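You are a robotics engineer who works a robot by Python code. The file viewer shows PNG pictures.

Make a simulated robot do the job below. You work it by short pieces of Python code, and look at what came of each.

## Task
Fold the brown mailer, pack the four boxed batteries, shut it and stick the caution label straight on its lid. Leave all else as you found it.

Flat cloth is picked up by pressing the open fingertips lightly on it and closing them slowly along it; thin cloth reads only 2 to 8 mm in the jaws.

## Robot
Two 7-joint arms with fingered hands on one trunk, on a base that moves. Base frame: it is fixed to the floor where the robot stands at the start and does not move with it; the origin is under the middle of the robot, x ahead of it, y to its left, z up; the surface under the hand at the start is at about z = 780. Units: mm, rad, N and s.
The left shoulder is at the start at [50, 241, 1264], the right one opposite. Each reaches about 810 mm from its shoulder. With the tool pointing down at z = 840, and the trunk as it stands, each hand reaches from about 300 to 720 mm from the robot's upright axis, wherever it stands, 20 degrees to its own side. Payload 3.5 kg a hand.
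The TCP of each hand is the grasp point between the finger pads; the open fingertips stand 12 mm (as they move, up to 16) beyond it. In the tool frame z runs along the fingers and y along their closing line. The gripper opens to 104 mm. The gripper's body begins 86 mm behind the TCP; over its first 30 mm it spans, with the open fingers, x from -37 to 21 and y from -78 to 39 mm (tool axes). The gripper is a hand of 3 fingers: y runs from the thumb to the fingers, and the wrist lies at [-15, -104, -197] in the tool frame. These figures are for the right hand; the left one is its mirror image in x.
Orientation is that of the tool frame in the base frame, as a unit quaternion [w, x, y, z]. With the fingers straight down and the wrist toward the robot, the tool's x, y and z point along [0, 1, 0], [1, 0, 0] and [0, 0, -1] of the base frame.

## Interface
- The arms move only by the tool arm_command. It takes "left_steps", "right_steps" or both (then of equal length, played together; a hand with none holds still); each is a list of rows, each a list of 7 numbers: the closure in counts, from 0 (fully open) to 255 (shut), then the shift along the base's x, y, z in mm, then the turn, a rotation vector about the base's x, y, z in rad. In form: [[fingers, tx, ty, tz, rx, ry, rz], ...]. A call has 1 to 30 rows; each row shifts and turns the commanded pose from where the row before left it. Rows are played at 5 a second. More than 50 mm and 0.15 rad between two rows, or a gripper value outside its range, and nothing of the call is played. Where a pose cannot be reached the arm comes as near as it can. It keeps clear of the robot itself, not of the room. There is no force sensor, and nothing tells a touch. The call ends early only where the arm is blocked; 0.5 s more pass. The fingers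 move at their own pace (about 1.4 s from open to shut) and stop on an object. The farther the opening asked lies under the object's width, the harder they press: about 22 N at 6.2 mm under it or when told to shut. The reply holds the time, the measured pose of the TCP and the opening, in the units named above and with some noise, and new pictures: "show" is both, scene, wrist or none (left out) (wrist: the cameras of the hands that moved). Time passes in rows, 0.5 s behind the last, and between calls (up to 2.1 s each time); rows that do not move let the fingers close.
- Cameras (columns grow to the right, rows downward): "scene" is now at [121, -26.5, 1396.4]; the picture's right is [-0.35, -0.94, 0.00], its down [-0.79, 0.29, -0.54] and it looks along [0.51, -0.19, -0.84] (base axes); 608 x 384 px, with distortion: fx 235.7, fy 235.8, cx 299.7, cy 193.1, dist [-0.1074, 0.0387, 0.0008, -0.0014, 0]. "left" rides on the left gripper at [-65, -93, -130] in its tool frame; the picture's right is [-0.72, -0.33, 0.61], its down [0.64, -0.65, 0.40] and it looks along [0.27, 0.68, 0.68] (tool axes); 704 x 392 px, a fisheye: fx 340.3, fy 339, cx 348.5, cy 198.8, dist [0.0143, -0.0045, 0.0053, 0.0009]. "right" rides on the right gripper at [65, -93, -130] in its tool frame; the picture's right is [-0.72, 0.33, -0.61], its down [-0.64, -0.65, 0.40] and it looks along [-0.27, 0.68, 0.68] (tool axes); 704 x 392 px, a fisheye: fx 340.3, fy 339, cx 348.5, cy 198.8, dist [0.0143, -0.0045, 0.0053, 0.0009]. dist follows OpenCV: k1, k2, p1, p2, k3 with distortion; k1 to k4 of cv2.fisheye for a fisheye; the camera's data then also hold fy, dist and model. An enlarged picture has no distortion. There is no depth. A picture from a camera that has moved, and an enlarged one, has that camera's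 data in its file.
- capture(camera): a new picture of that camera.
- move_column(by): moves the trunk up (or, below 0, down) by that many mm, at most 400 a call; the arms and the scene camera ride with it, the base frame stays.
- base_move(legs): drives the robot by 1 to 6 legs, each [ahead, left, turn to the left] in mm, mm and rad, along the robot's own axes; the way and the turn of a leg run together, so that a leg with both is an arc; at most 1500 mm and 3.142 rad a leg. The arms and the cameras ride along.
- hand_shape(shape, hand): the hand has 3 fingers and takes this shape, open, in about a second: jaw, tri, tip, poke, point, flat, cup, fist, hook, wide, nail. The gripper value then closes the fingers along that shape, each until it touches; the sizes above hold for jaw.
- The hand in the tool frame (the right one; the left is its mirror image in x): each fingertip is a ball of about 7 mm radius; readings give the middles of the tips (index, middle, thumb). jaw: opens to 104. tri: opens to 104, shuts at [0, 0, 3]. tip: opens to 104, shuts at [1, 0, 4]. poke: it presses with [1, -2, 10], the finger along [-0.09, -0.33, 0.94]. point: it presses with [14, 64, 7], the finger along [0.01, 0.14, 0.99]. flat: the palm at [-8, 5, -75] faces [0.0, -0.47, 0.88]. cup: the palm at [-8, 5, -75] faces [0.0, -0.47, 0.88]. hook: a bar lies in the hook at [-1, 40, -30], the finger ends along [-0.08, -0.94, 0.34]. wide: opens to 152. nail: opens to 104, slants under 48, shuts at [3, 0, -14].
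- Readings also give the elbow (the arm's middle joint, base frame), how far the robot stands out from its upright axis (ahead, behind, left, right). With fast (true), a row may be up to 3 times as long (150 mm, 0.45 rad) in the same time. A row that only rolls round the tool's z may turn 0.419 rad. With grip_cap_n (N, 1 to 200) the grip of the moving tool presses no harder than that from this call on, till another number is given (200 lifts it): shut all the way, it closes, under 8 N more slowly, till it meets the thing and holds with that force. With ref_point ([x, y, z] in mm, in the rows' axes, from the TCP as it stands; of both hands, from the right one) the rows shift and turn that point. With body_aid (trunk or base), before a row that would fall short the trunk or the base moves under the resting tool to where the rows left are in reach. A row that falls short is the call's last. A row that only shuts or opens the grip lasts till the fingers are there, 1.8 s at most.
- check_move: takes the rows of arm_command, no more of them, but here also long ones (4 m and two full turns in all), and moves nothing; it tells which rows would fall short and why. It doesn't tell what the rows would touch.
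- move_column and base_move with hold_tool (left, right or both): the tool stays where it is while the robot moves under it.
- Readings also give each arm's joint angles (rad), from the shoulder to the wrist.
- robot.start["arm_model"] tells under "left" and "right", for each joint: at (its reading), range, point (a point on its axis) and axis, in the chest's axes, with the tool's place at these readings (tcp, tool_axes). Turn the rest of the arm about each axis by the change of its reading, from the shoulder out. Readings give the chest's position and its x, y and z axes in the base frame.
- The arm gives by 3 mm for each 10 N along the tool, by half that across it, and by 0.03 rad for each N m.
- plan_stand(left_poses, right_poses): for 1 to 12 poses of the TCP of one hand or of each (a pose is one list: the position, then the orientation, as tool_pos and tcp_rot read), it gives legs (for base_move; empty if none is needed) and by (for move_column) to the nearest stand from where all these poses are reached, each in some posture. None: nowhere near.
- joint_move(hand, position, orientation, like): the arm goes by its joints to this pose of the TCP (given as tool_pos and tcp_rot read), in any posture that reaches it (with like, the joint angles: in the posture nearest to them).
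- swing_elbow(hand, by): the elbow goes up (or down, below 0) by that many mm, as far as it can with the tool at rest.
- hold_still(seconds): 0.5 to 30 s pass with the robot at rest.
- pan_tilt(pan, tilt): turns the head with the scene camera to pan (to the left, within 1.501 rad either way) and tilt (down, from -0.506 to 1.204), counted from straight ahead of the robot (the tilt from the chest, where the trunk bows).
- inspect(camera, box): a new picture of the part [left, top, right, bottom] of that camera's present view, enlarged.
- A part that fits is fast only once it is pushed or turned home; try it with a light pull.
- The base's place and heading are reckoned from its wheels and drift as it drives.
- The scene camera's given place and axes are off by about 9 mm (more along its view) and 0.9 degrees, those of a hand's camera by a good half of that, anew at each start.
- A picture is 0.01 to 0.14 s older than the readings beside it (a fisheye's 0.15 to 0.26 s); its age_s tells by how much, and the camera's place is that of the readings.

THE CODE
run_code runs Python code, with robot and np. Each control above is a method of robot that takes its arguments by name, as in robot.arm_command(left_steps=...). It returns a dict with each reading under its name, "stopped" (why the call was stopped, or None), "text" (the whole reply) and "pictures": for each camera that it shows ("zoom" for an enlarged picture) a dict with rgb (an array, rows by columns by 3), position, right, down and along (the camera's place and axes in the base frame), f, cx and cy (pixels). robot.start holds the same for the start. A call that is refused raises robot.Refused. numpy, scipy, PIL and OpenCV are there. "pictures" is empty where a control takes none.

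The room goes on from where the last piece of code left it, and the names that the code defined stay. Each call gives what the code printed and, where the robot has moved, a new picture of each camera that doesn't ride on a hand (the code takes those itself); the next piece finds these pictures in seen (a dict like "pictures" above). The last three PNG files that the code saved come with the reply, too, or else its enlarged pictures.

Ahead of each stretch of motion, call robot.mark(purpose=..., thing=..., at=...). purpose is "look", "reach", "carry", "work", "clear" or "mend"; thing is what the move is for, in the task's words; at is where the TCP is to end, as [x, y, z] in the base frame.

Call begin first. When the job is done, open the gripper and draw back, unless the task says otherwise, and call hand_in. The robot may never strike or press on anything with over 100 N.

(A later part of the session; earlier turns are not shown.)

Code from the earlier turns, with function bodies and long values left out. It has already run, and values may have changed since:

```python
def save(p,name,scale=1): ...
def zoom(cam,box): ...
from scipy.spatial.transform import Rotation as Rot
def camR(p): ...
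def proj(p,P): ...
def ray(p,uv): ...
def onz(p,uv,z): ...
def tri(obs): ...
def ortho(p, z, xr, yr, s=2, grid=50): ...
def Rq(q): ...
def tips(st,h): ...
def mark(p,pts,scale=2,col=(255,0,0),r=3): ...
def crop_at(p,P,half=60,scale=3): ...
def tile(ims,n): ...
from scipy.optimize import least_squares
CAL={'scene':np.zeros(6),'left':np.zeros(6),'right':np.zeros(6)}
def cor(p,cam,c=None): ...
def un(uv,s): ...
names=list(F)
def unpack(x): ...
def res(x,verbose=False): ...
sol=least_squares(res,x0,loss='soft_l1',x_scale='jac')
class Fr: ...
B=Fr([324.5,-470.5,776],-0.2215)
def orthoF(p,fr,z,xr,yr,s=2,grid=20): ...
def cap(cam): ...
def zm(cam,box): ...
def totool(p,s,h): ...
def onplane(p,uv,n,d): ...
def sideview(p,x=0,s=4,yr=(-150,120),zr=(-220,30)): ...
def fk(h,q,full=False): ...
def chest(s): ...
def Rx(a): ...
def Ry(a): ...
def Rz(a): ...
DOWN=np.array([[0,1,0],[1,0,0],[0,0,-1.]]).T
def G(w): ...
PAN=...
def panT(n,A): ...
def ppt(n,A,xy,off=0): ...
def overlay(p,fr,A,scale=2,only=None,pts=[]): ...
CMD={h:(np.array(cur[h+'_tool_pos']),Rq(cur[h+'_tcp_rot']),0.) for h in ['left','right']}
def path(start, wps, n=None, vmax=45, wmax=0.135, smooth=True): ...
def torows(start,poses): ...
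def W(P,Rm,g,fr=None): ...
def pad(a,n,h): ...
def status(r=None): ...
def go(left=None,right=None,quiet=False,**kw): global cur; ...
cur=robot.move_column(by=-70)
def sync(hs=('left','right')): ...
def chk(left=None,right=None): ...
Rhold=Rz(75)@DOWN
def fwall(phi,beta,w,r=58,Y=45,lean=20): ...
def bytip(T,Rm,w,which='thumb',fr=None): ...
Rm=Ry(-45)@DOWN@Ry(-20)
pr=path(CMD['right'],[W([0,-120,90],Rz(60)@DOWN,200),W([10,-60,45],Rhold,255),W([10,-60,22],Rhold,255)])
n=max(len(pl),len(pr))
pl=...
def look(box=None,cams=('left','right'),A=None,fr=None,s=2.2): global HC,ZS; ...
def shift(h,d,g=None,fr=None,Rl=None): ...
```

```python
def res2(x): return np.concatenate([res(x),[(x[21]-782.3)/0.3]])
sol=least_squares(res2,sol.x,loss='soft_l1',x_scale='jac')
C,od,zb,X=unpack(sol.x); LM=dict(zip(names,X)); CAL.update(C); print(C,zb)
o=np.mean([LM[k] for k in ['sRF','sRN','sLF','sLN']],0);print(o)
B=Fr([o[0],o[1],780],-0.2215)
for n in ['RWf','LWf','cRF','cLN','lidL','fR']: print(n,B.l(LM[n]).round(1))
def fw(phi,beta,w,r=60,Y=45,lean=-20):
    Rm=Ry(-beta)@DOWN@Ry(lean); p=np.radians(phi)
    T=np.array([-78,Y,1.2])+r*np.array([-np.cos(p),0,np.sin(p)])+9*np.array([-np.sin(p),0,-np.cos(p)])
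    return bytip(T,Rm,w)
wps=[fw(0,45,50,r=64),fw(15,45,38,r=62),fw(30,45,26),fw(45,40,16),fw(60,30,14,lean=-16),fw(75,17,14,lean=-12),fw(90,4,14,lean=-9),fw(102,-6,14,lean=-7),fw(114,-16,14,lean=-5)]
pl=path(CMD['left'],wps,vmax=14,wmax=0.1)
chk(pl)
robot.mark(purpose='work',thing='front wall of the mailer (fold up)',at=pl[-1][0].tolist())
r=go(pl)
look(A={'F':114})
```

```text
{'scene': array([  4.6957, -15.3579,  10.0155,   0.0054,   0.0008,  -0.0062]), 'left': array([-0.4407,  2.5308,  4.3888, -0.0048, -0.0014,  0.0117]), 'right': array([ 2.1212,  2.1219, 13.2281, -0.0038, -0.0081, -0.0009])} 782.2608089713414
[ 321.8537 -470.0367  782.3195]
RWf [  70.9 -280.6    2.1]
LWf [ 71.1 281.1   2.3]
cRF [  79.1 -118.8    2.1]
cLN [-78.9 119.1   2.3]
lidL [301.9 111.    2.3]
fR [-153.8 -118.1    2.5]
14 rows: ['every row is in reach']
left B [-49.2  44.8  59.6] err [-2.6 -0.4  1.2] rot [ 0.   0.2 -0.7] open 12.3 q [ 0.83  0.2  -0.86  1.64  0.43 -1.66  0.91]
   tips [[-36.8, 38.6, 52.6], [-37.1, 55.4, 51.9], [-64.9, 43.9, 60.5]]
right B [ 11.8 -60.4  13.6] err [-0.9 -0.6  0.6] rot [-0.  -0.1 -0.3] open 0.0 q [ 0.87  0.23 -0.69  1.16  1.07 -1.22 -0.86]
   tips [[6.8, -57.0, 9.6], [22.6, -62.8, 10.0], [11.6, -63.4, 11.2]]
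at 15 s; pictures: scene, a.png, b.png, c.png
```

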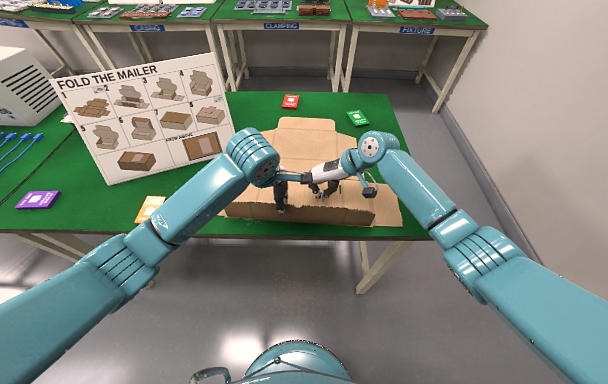

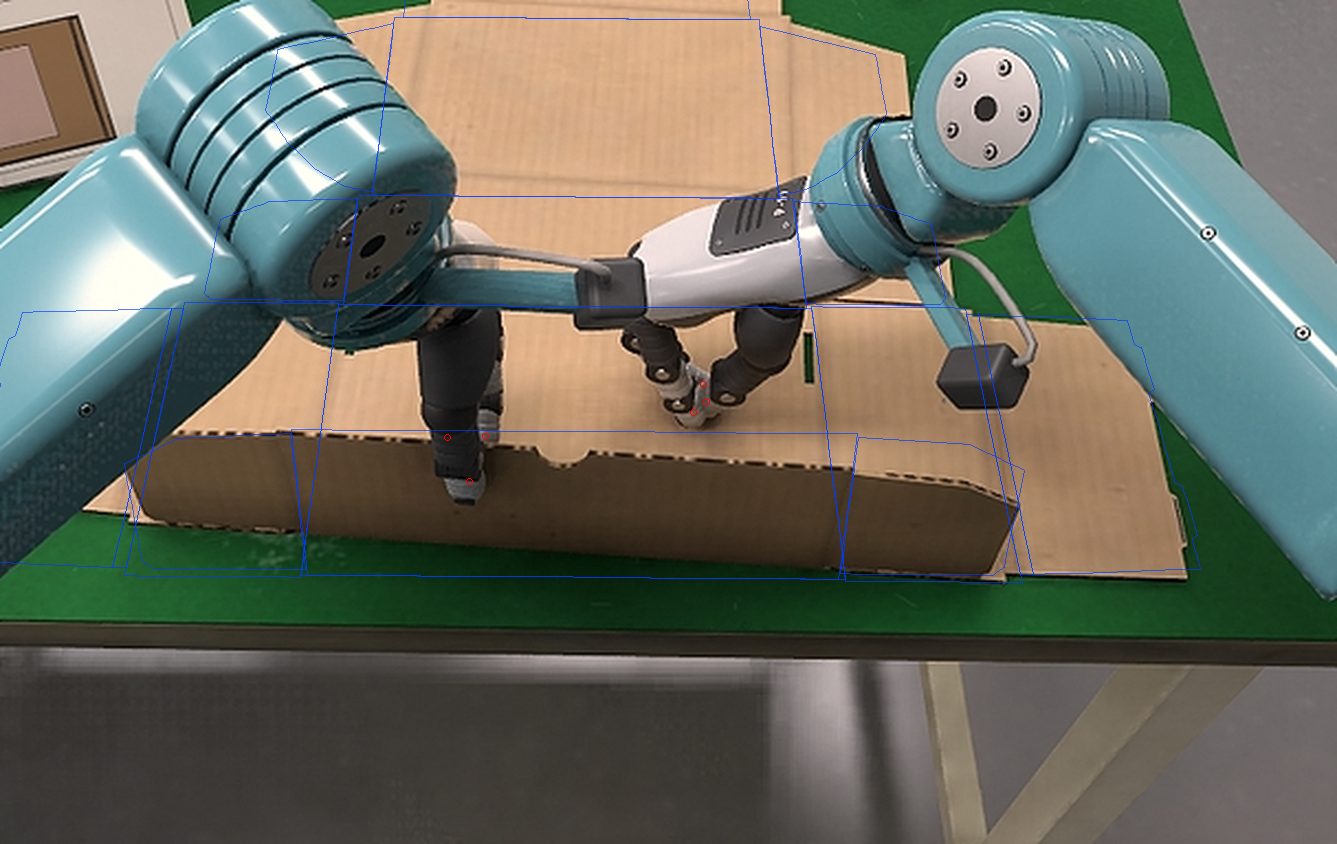

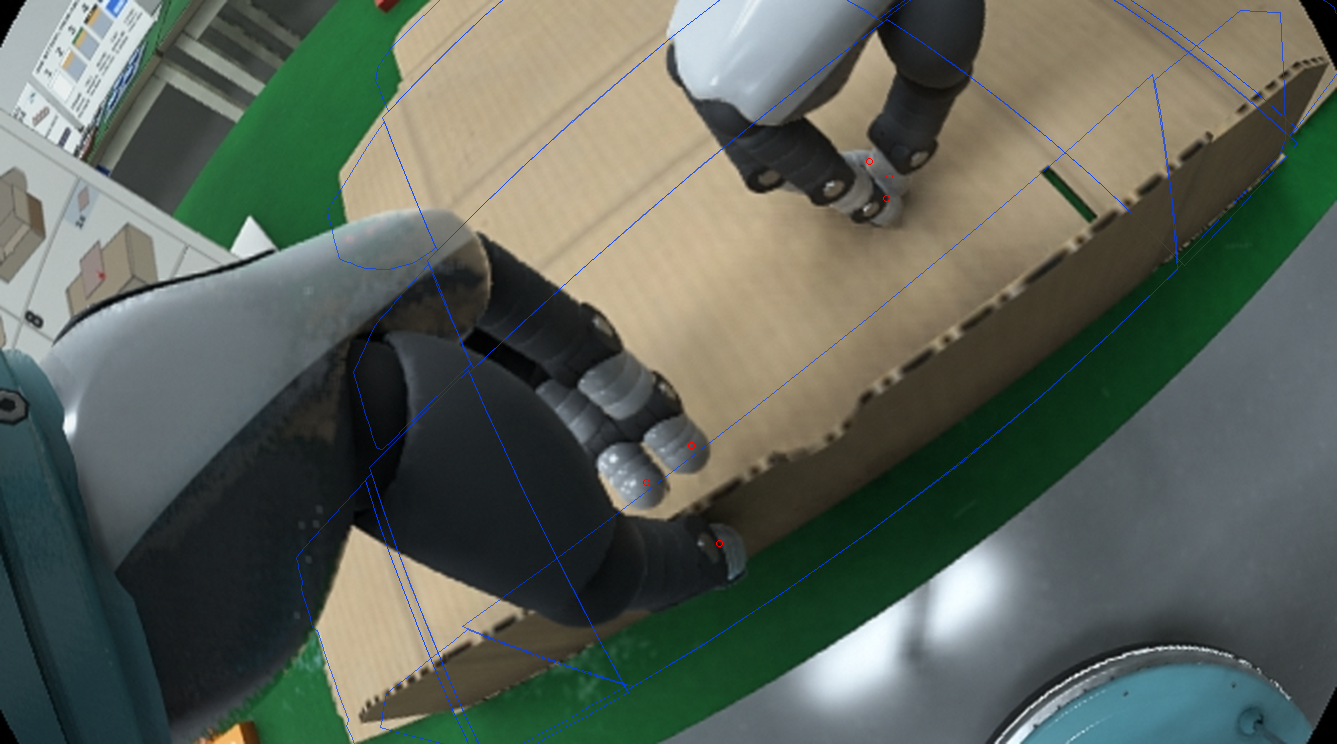

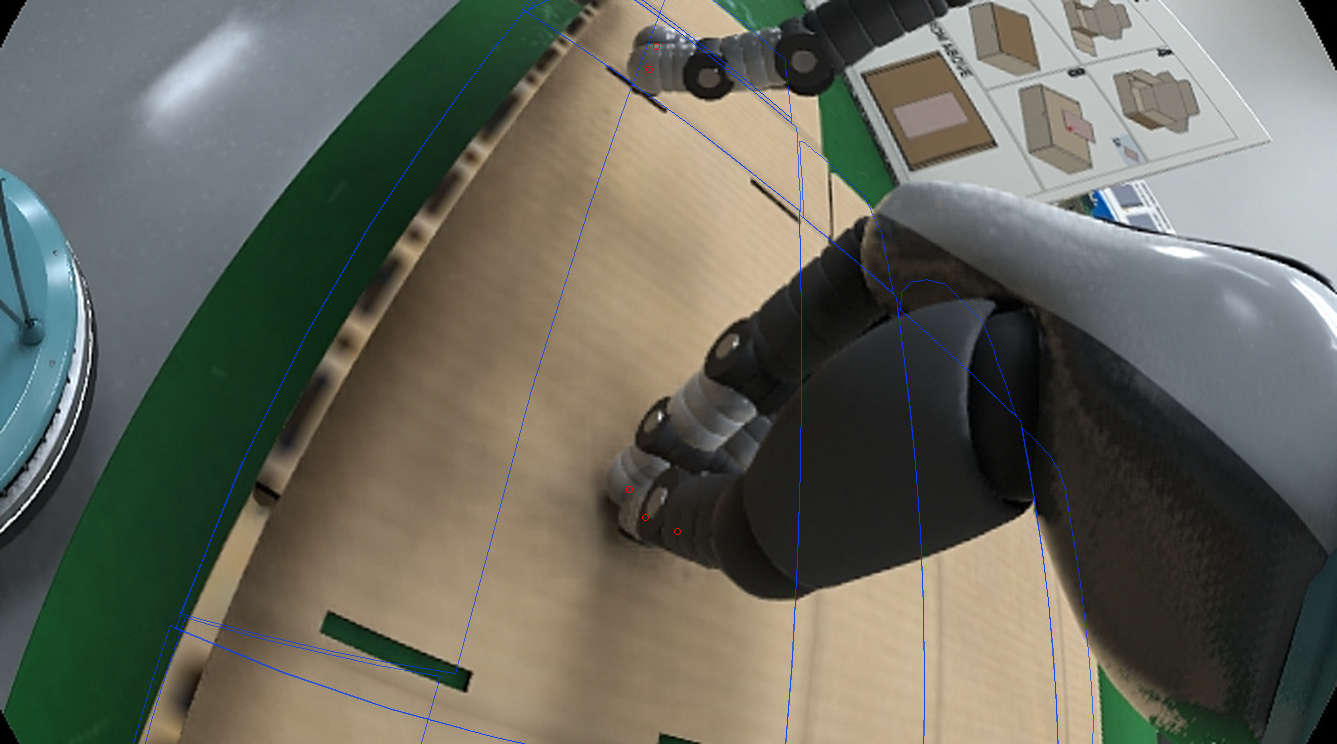

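```python
SC=0.994
PAN={n:(p,None if h is None else (h[0]*SC,h[1]*SC),a,[(x*SC,y*SC) for x,y in poly]) for n,(p,h,a,poly) in PAN.items()}
def mp(n,A,xy,off=0): return ppt(n,A,(xy[0]*SC,xy[1]*SC),off)
class Fr3:
    def __init__(s,o,yaw,pitch=0,roll=0): s.o=np.array(o,float); s.yaw=yaw; s.pitch=pitch; s.roll=roll; s.R=Rot.from_euler('ZYX',[yaw,pitch,roll]).as_matrix()
    def w(s,P): return np.array(P,float)@s.R.T+s.o
    def l(s,P): return (np.array(P,float)-s.o)@s.R
def fit(obs,A0,free,fr,pose=3,sig=None):
    # obs: (picture,scale,panel,xy,uv)
    def mk(x):
        e=np.zeros(6);e[:pose]=x[:pose]
        f=Fr3(fr.o+[e[0],e[1],e[3]],fr.yaw+e[2]/200,getattr(fr,'pitch',0)+e[4]/200,getattr(fr,'roll',0)+e[5]/200)
        A=dict(A0);A.update({k:x[pose+i] for i,k in enumerate(free)});return f,A
    def rs(x):
        f,A=mk(x);o=[]
        for p,s,n,xy,uv in obs:
            P=f.w(mp(n,A,xy));o.append((proj(p,P)[0]-un(uv,s))*np.linalg.norm(P-p['position'])/p['f'])
        o.append((x[pose:]-[A0.get(k,0) for k in free])/60);o.append(x[:pose]/200)
        return np.concatenate(o)
    so=least_squares(rs,np.array([0.]*pose+[float(A0.get(k,0)) for k in free]),loss='soft_l1')
    f,A=mk(so.x)
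    print('res',np.linalg.norm(rs(so.x)[:2*len(obs)].reshape(-1,2),axis=1).round(1))
    print('pose in T',T0.l(f.o).round(1),'yaw',round(np.degrees(f.yaw-T0.yaw),1),'pitch,roll',np.degrees([f.pitch,f.roll]).round(1),{k:round(float(v),1) for k,v in A.items()})
    return f,A
T0=Fr(B.o,B.yaw)
obs=[(ZS,2.2,'iR',(-71.5,-283),(1187,578)),(ZS,2.2,'oR',(-79,-201),(1005,580)),(ZS,2.2,'iL',(-71.5,283),(83,511)),(ZS,2.2,'dR',(274.5,-179),(906,55)),(ZS,2.2,'lid',(305,-111.5),(791,17)),
(ZS,2.2,'F',(-155,119),(291,433)),(ZS,2.2,'F',(-155,-119),(852,468))]
B,A=fit(obs,{'F':95},['F'],B)
save(overlay(ZS,B,A,2.2),'a.png');print(cur['left_fingertips']);status()
```

```text
res [ 2.5  2.8 61.6  0.9  0.2  3.7  1.9]
pose in T [12.6 -1.6  0. ] yaw -3.6 pitch,roll [0. 0.] {'F': 93.7}
[[-5.8, 13.9, 3.8], [11.0, 13.7, 3.1], [-0.8, -15.3, 3.6]]
left B [-64.6  42.4  59.6] err [-2.6 -0.6  1.2] rot [ 0.   0.2 -0.7] open 12.3 q [ 0.83  0.2  -0.86  1.64  0.43 -1.66  0.91]
   tips [[-51.8, 37.0, 52.6], [-53.1, 53.7, 51.9], [-80.2, 40.5, 60.5]]
right B [  2.9 -58.8  13.6] err [-0.8 -0.6  0.6] rot [ 0.  -0.1 -0.3] open 0.0 q [ 0.87  0.23 -0.69  1.16  1.07 -1.22 -0.86]
   tips [[-2.3, -55.7, 9.6], [13.8, -60.5, 10.0], [2.9, -61.8, 11.2]]
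at 15 s; pictures: a.png
```

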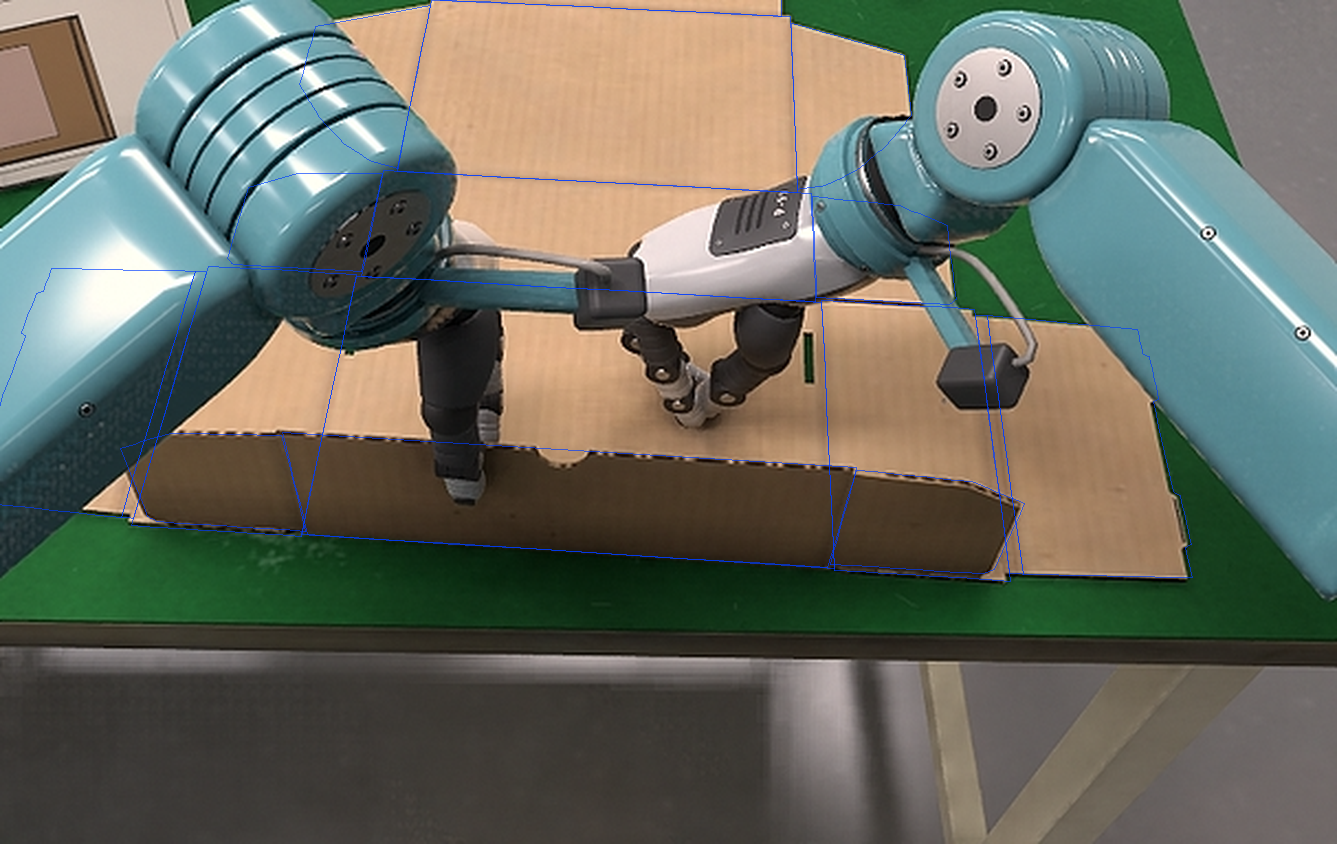

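```python
robot.mark(purpose='work',thing='base of the mailer (hold it down)',at=CMD['right'][0].tolist())
pr=path(CMD['right'],[shift('right',[0,0,-2.5],G(64))],n=5)
r=go(right=pr); print(r['right_fingertips'])
look(A=A,cams=('right',))
```

```text
left B [-64.4  42.2  59.4] err [-2.4 -0.9  1. ] rot [ 0.   0.2 -0.7] open 13.1 q [ 0.83  0.2  -0.86  1.64  0.43 -1.66  0.91]
   tips [[-51.7, 36.7, 52.4], [-52.9, 53.4, 51.7], [-78.9, 42.0, 61.0]]
right B [  2.3 -58.5  14. ] err [-1.5 -0.3  3.5] rot [ 0.  -0.1 -0.2] open 66.5 q [ 0.87  0.23 -0.69  1.17  1.07 -1.22 -0.86]
   tips [[5.8, -17.7, 10.0], [21.6, -18.9, 10.0], [-5.3, -94.9, 10.9]]
[[4.8, 40.6, 4.0], [-10.9, 42.6, 4.0], [0.2, -37.2, 3.1]]
at 18 s; pictures: scene, a.png, b.png
```

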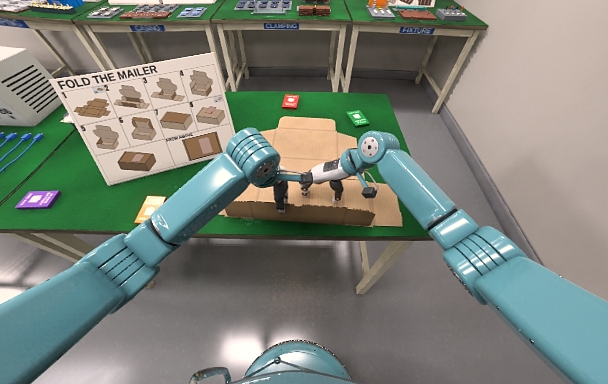

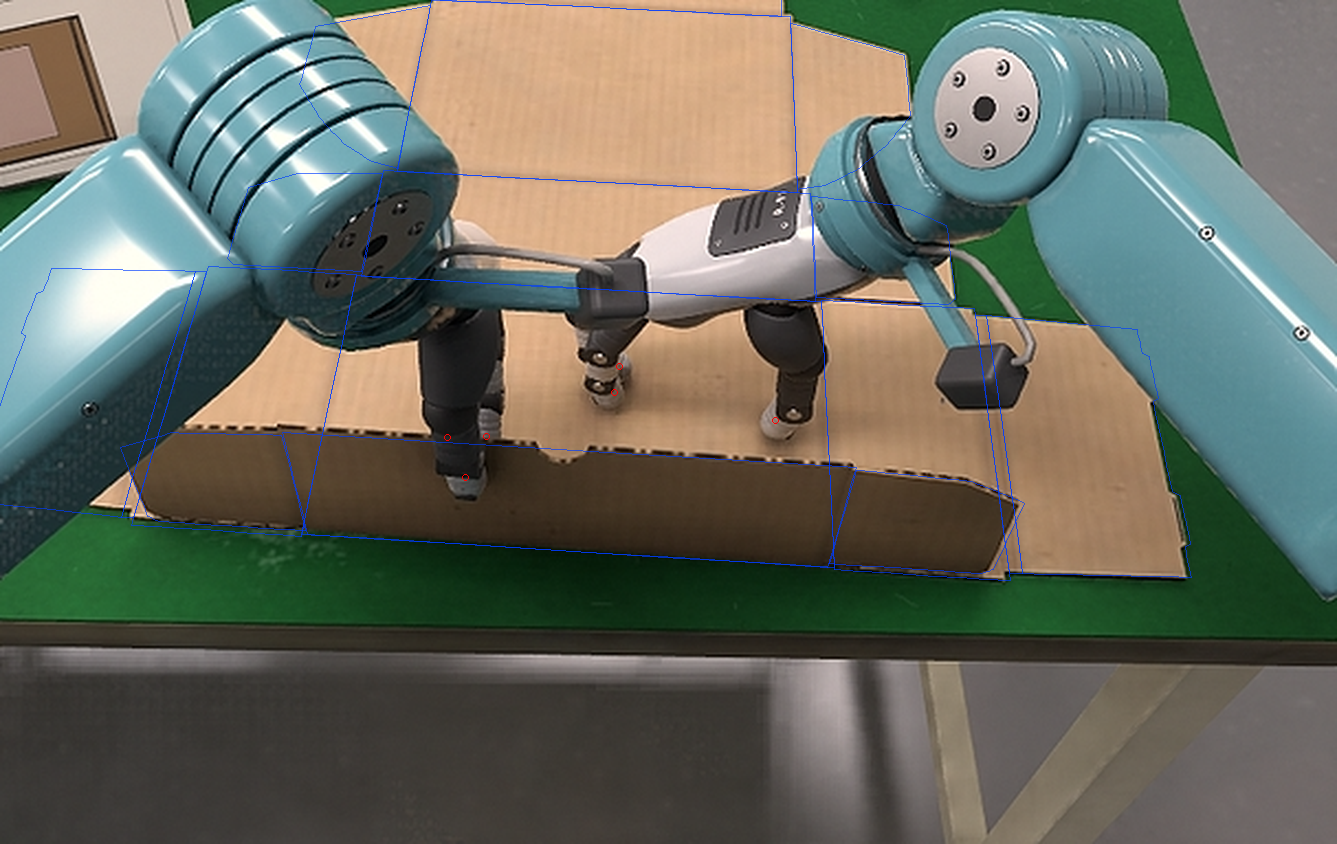

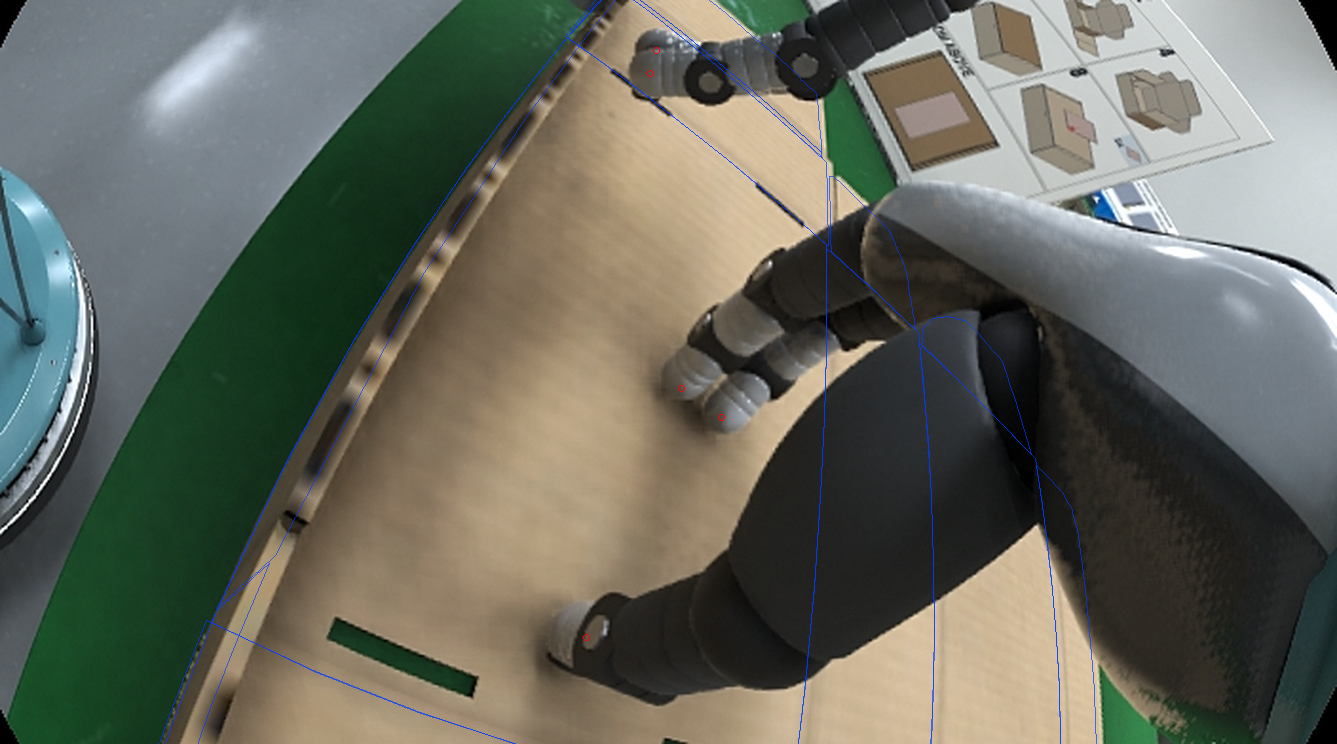

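```python
wps=[fw(104,-18,14,Y=42,lean=-5),fw(115,-22,14,Y=42,lean=-5),fw(125,-26,14,Y=42,lean=-5)]
pl=path(CMD['left'],wps,vmax=10,wmax=0.1)
pl2=path(pl[-1],[fw(105,-14,30,Y=42,lean=-5),fw(80,0,45,Y=42,lean=-5)],vmax=14,wmax=0.1)
chk(pl+pl2)
robot.mark(purpose='work',thing='front wall of the mailer (crease past upright)',at=pl[-1][0].tolist())
r=go(pl); Zt=zm('scene',[215,130,415,270]); save(overlay(Zt,B,{'F':125},2.2),'c.png')
r=go(pl2)
look(A={'F':90},cams=('right',))
```

```text
8 rows: ['every row is in reach']
left B [-36.9  41.6  53.4] err [-0.8 -0.6  1.8] rot [-0.5  0.3 -0.6] open 12.0 q [ 0.96  0.1  -0.82  1.3   0.59 -1.64  0.73]
   tips [[-26.0, 35.3, 44.3], [-26.4, 52.1, 43.6], [-52.4, 41.4, 57.7]]
right B [  3.6 -55.7  15.1] err [-0.2  2.5  4.6] rot [ 0.  -0.1 -0.2] open 55.5 q [ 0.88  0.23 -0.69  1.16  1.07 -1.22 -0.86]
   tips [[5.2, -18.1, 11.2], [22.7, -20.7, 10.9], [-3.0, -86.1, 12.4]]
left B [-65.3  42.9  61.2] err [ 1.5  0.7 -0.5] rot [ 0.1  0.1 -0.3] open 44.7 q [ 0.74  0.3  -0.95  1.87  0.2  -1.5   0.97]
   tips [[-35.4, 36.3, 57.8], [-35.5, 53.9, 57.3], [-96.9, 42.4, 57.3]]
right B [  3.3 -56.2  14.9] err [-0.4  2.   4.4] rot [ 0.1 -0.1 -0.2] open 58.7 q [ 0.88  0.23 -0.69  1.16  1.08 -1.22 -0.86]
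   tips [[4.9, -18.5, 11.1], [22.2, -20.2, 10.7], [-3.7, -91.2, 11.8]]
at 22 s; pictures: scene, c.png, a.png, b.png
```

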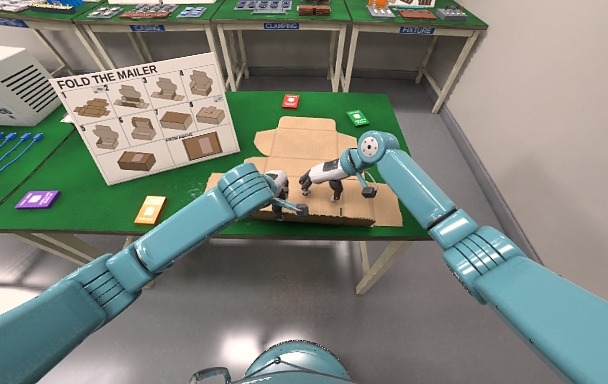

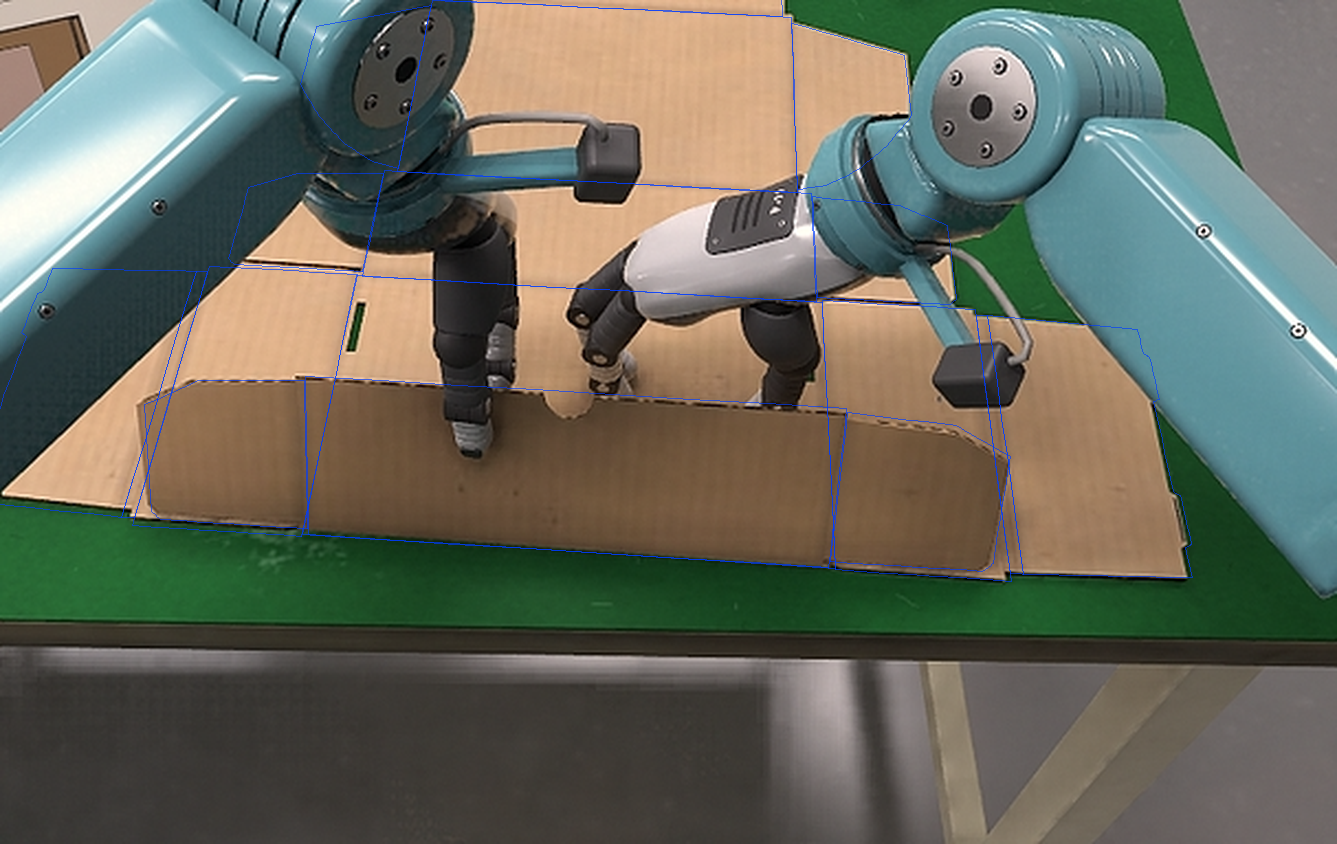

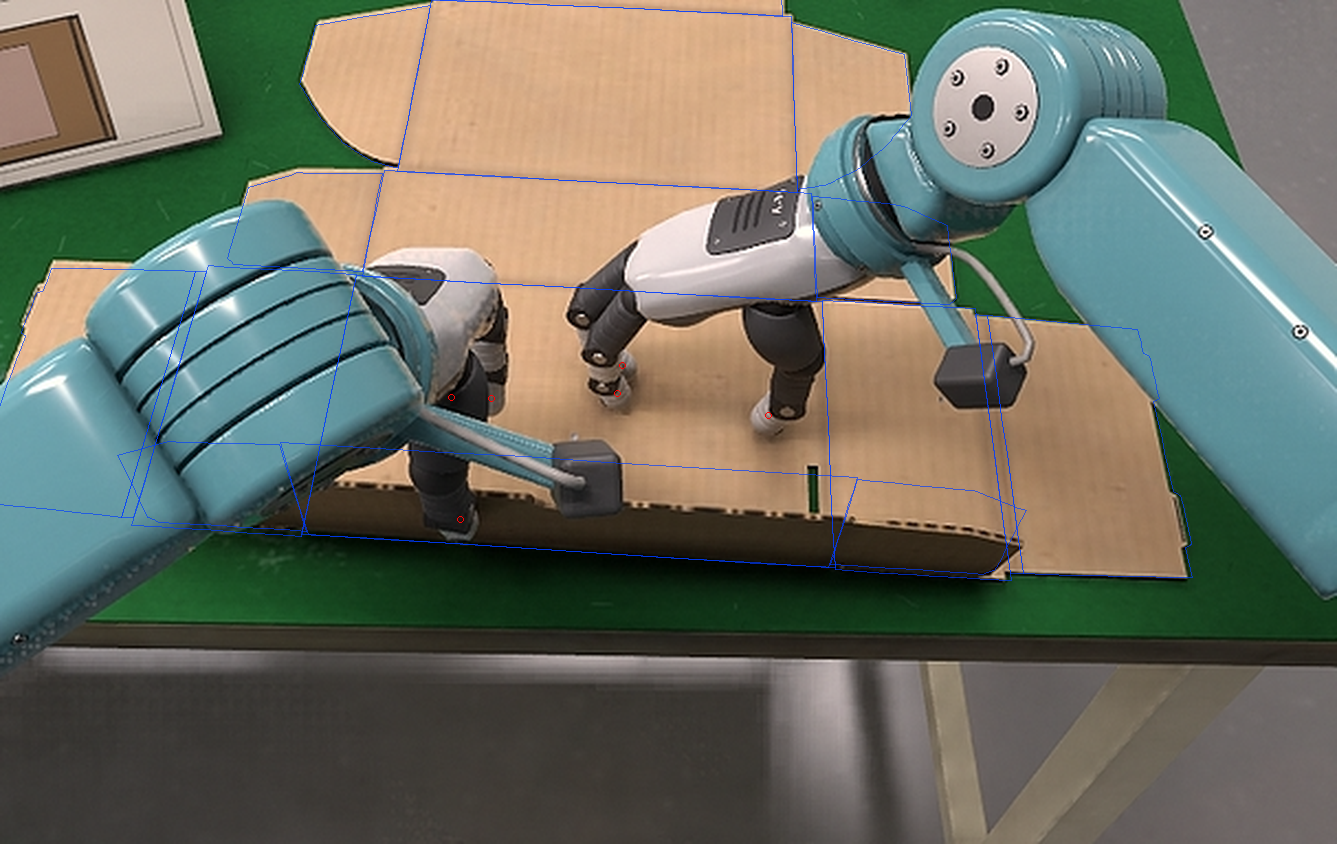

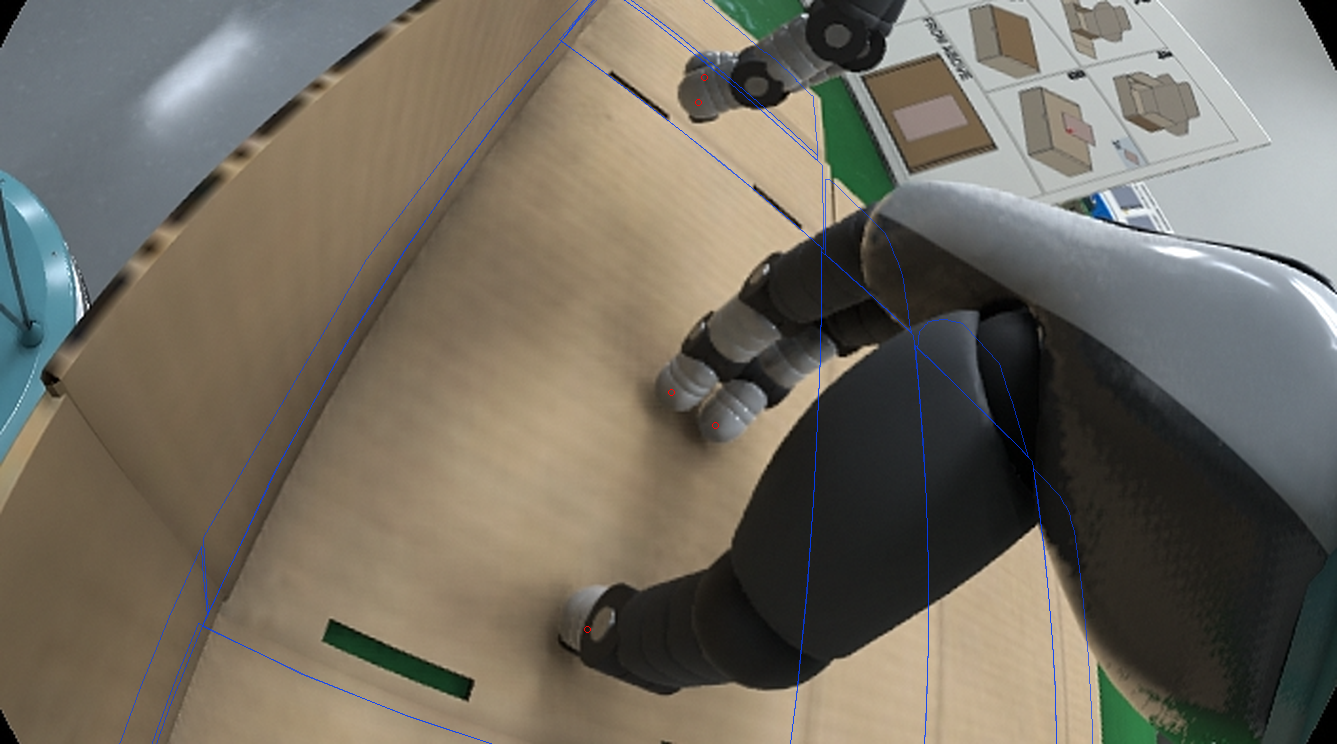

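```python
pl=path(CMD['left'],[fw(60,15,50,Y=42,lean=-10),fw(38,30,55,Y=42,lean=-15)],vmax=18,wmax=0.12)
chk(pl)
robot.mark(purpose='work',thing='front wall of the mailer (let it spring back)',at=pl[-1][0].tolist())
r=go(pl)
look(A={'F':55},cams=('right','left'))
```

```text
5 rows: ['every row is in reach']
left B [-100.    43.    51.8] err [1.6 0.2 0.5] rot [ 0.  -0.2  0. ] open 54.5 q [ 0.36  0.51 -1.03  2.06 -0.54 -0.96  1.34]
   tips [[-68.9, 36.3, 66.9], [-66.9, 52.3, 62.8], [-129.6, 42.0, 31.0]]
right B [  3.3 -56.2  14.9] err [-0.4  2.   4.4] rot [ 0.1 -0.1 -0.2] open 59.1 q [ 0.88  0.23 -0.69  1.17  1.08 -1.22 -0.86]
   tips [[4.9, -18.5, 11.1], [22.2, -20.2, 10.7], [-3.7, -91.2, 11.8]]
at 24 s; pictures: scene, a.png, b.png, c.png
```

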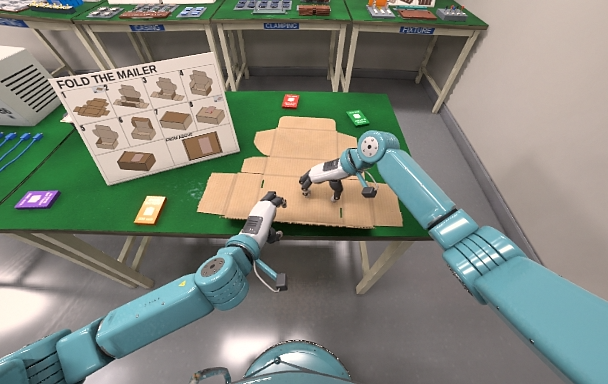

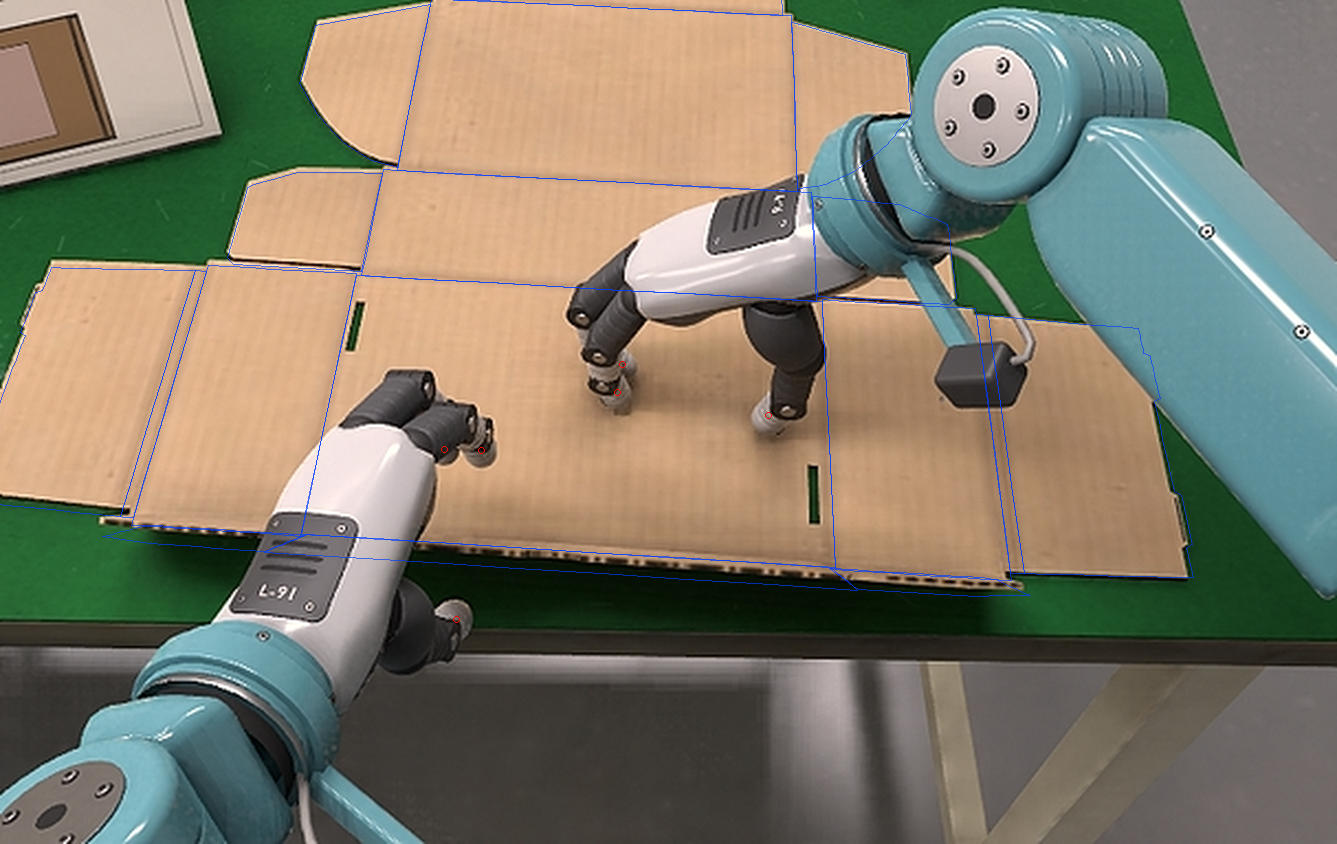

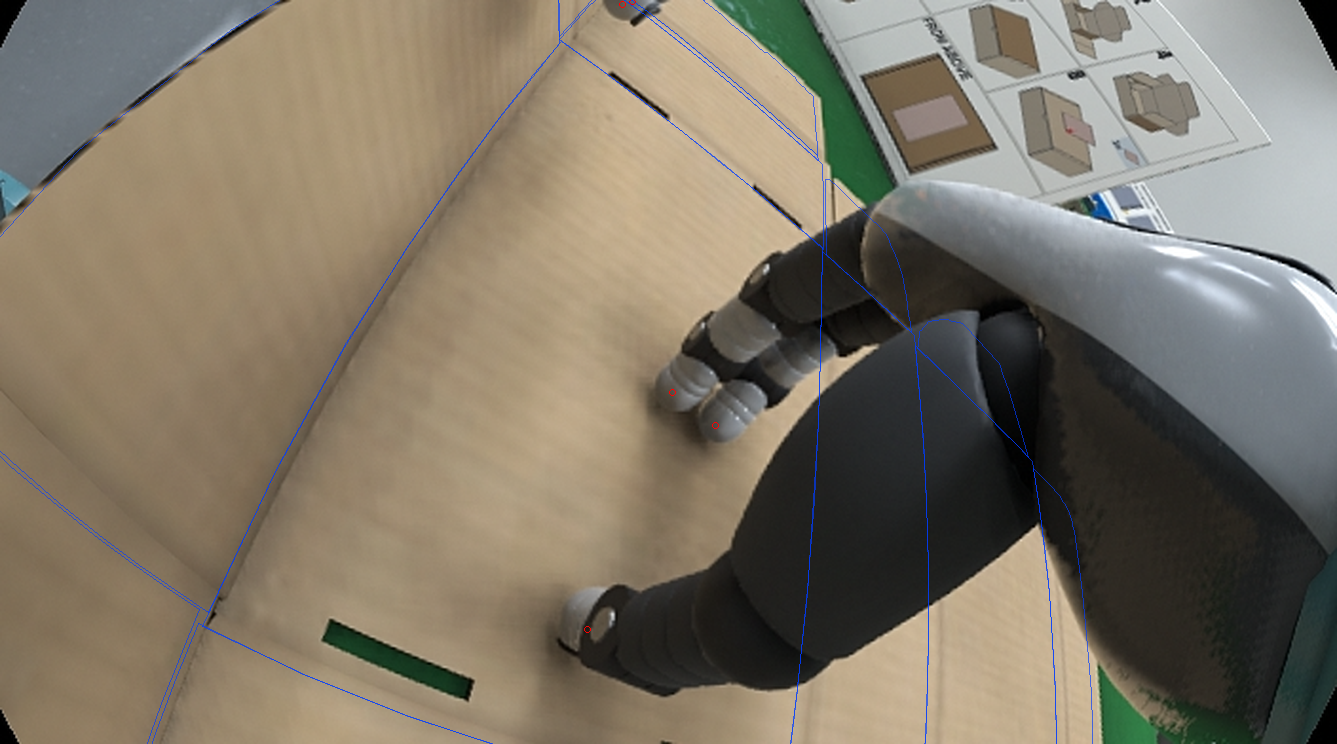

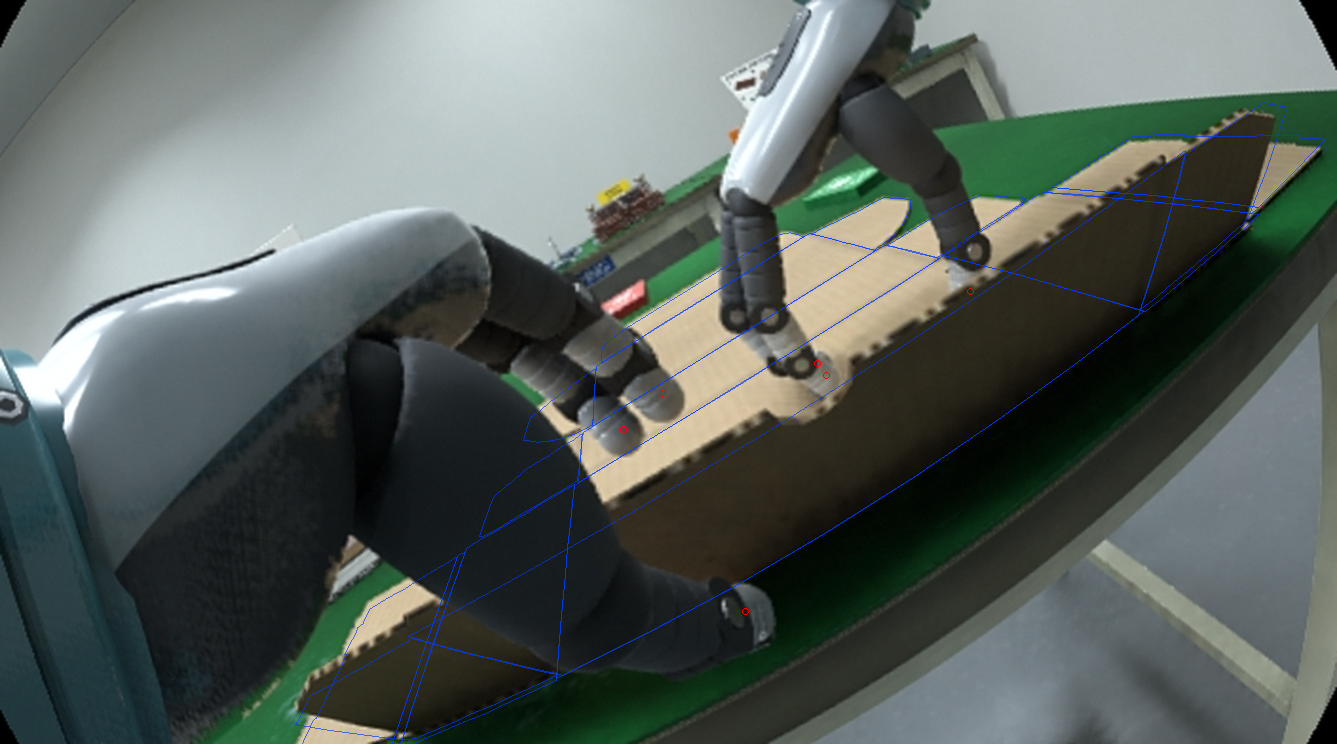

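```python
obs=[(ZS,2.2,'iR',(-71.5,-283),(1187,578)),(ZS,2.2,'iL',(71.5,283),(52,261)),(ZS,2.2,'dL',(274.5,179),(316,20)),(ZS,2.2,'dR',(274.5,-179),(906,55)),(ZS,2.2,'lid',(305,-111.5),(791,16)),
(HC['left'],1.9,'F',(-155,12),(770,412)),(HC['left'],1.9,'F',(-155,-119),(1164,158)),(HC['right'],1.9,'base',(-41,-115.5),(398,660))]
B,A=fit(obs,{'F':57},['F'],B)
pr=path(CMD['right'],[shift('right',[0,0,10],G(70)),shift('right',[36,0,11],G(70)),shift('right',[38,0,0],G(70))],vmax=12)
pl=path(CMD['left'],[fw(46,32,100,r=58,Y=44,lean=-15)],n=len(pr))
wps=[fw(p,b,100,r=58,Y=44,lean=-15) for p,b in [(60,30),(75,26),(90,22),(105,20),(120,20),(135,20),(150,20),(162,20),(173,20)]]
pl2=path(pl[-1],wps,vmax=13)
chk(pl+pl2,pr)
robot.mark(purpose='work',thing='front wall of the mailer (crease flat)',at=pl2[-1][0].tolist())
r=go(pl+pl2,pr)
look(A={'F':173},cams=('right','left'))
```

```text
res [0.4 0.8 0.9 1.  1.1 1.7 2.5 1.2]
pose in T [15.   0.8  0. ] yaw -4.1 pitch,roll [0. 0.] {'F': 57.2}
16 rows: ['every row is in reach']
left B [29.3 44.3 55.9] err [-2.7 -0.4 16.1] rot [-0.5  2.1 -1. ] open 101.5 q [ 0.8   0.38 -1.01  1.6   0.11 -0.88  1.1 ]
   tips [[82.9, 36.6, 71.4], [85.2, 53.3, 66.9], [-33.2, 45.3, 37.4]]
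right B [ 38.9 -60.9  14.4] err [-1.1 -0.2  3.9] rot [ 0.3 -0.7 -0.3] open 74.6 q [ 1.    0.14 -0.67  0.86  1.12 -1.18 -1.03]
   tips [[41.7, -18.6, 11.1], [59.2, -21.6, 11.1], [31.3, -102.9, 10.2]]
at 27 s; pictures: scene, a.png, b.png, c.png
```

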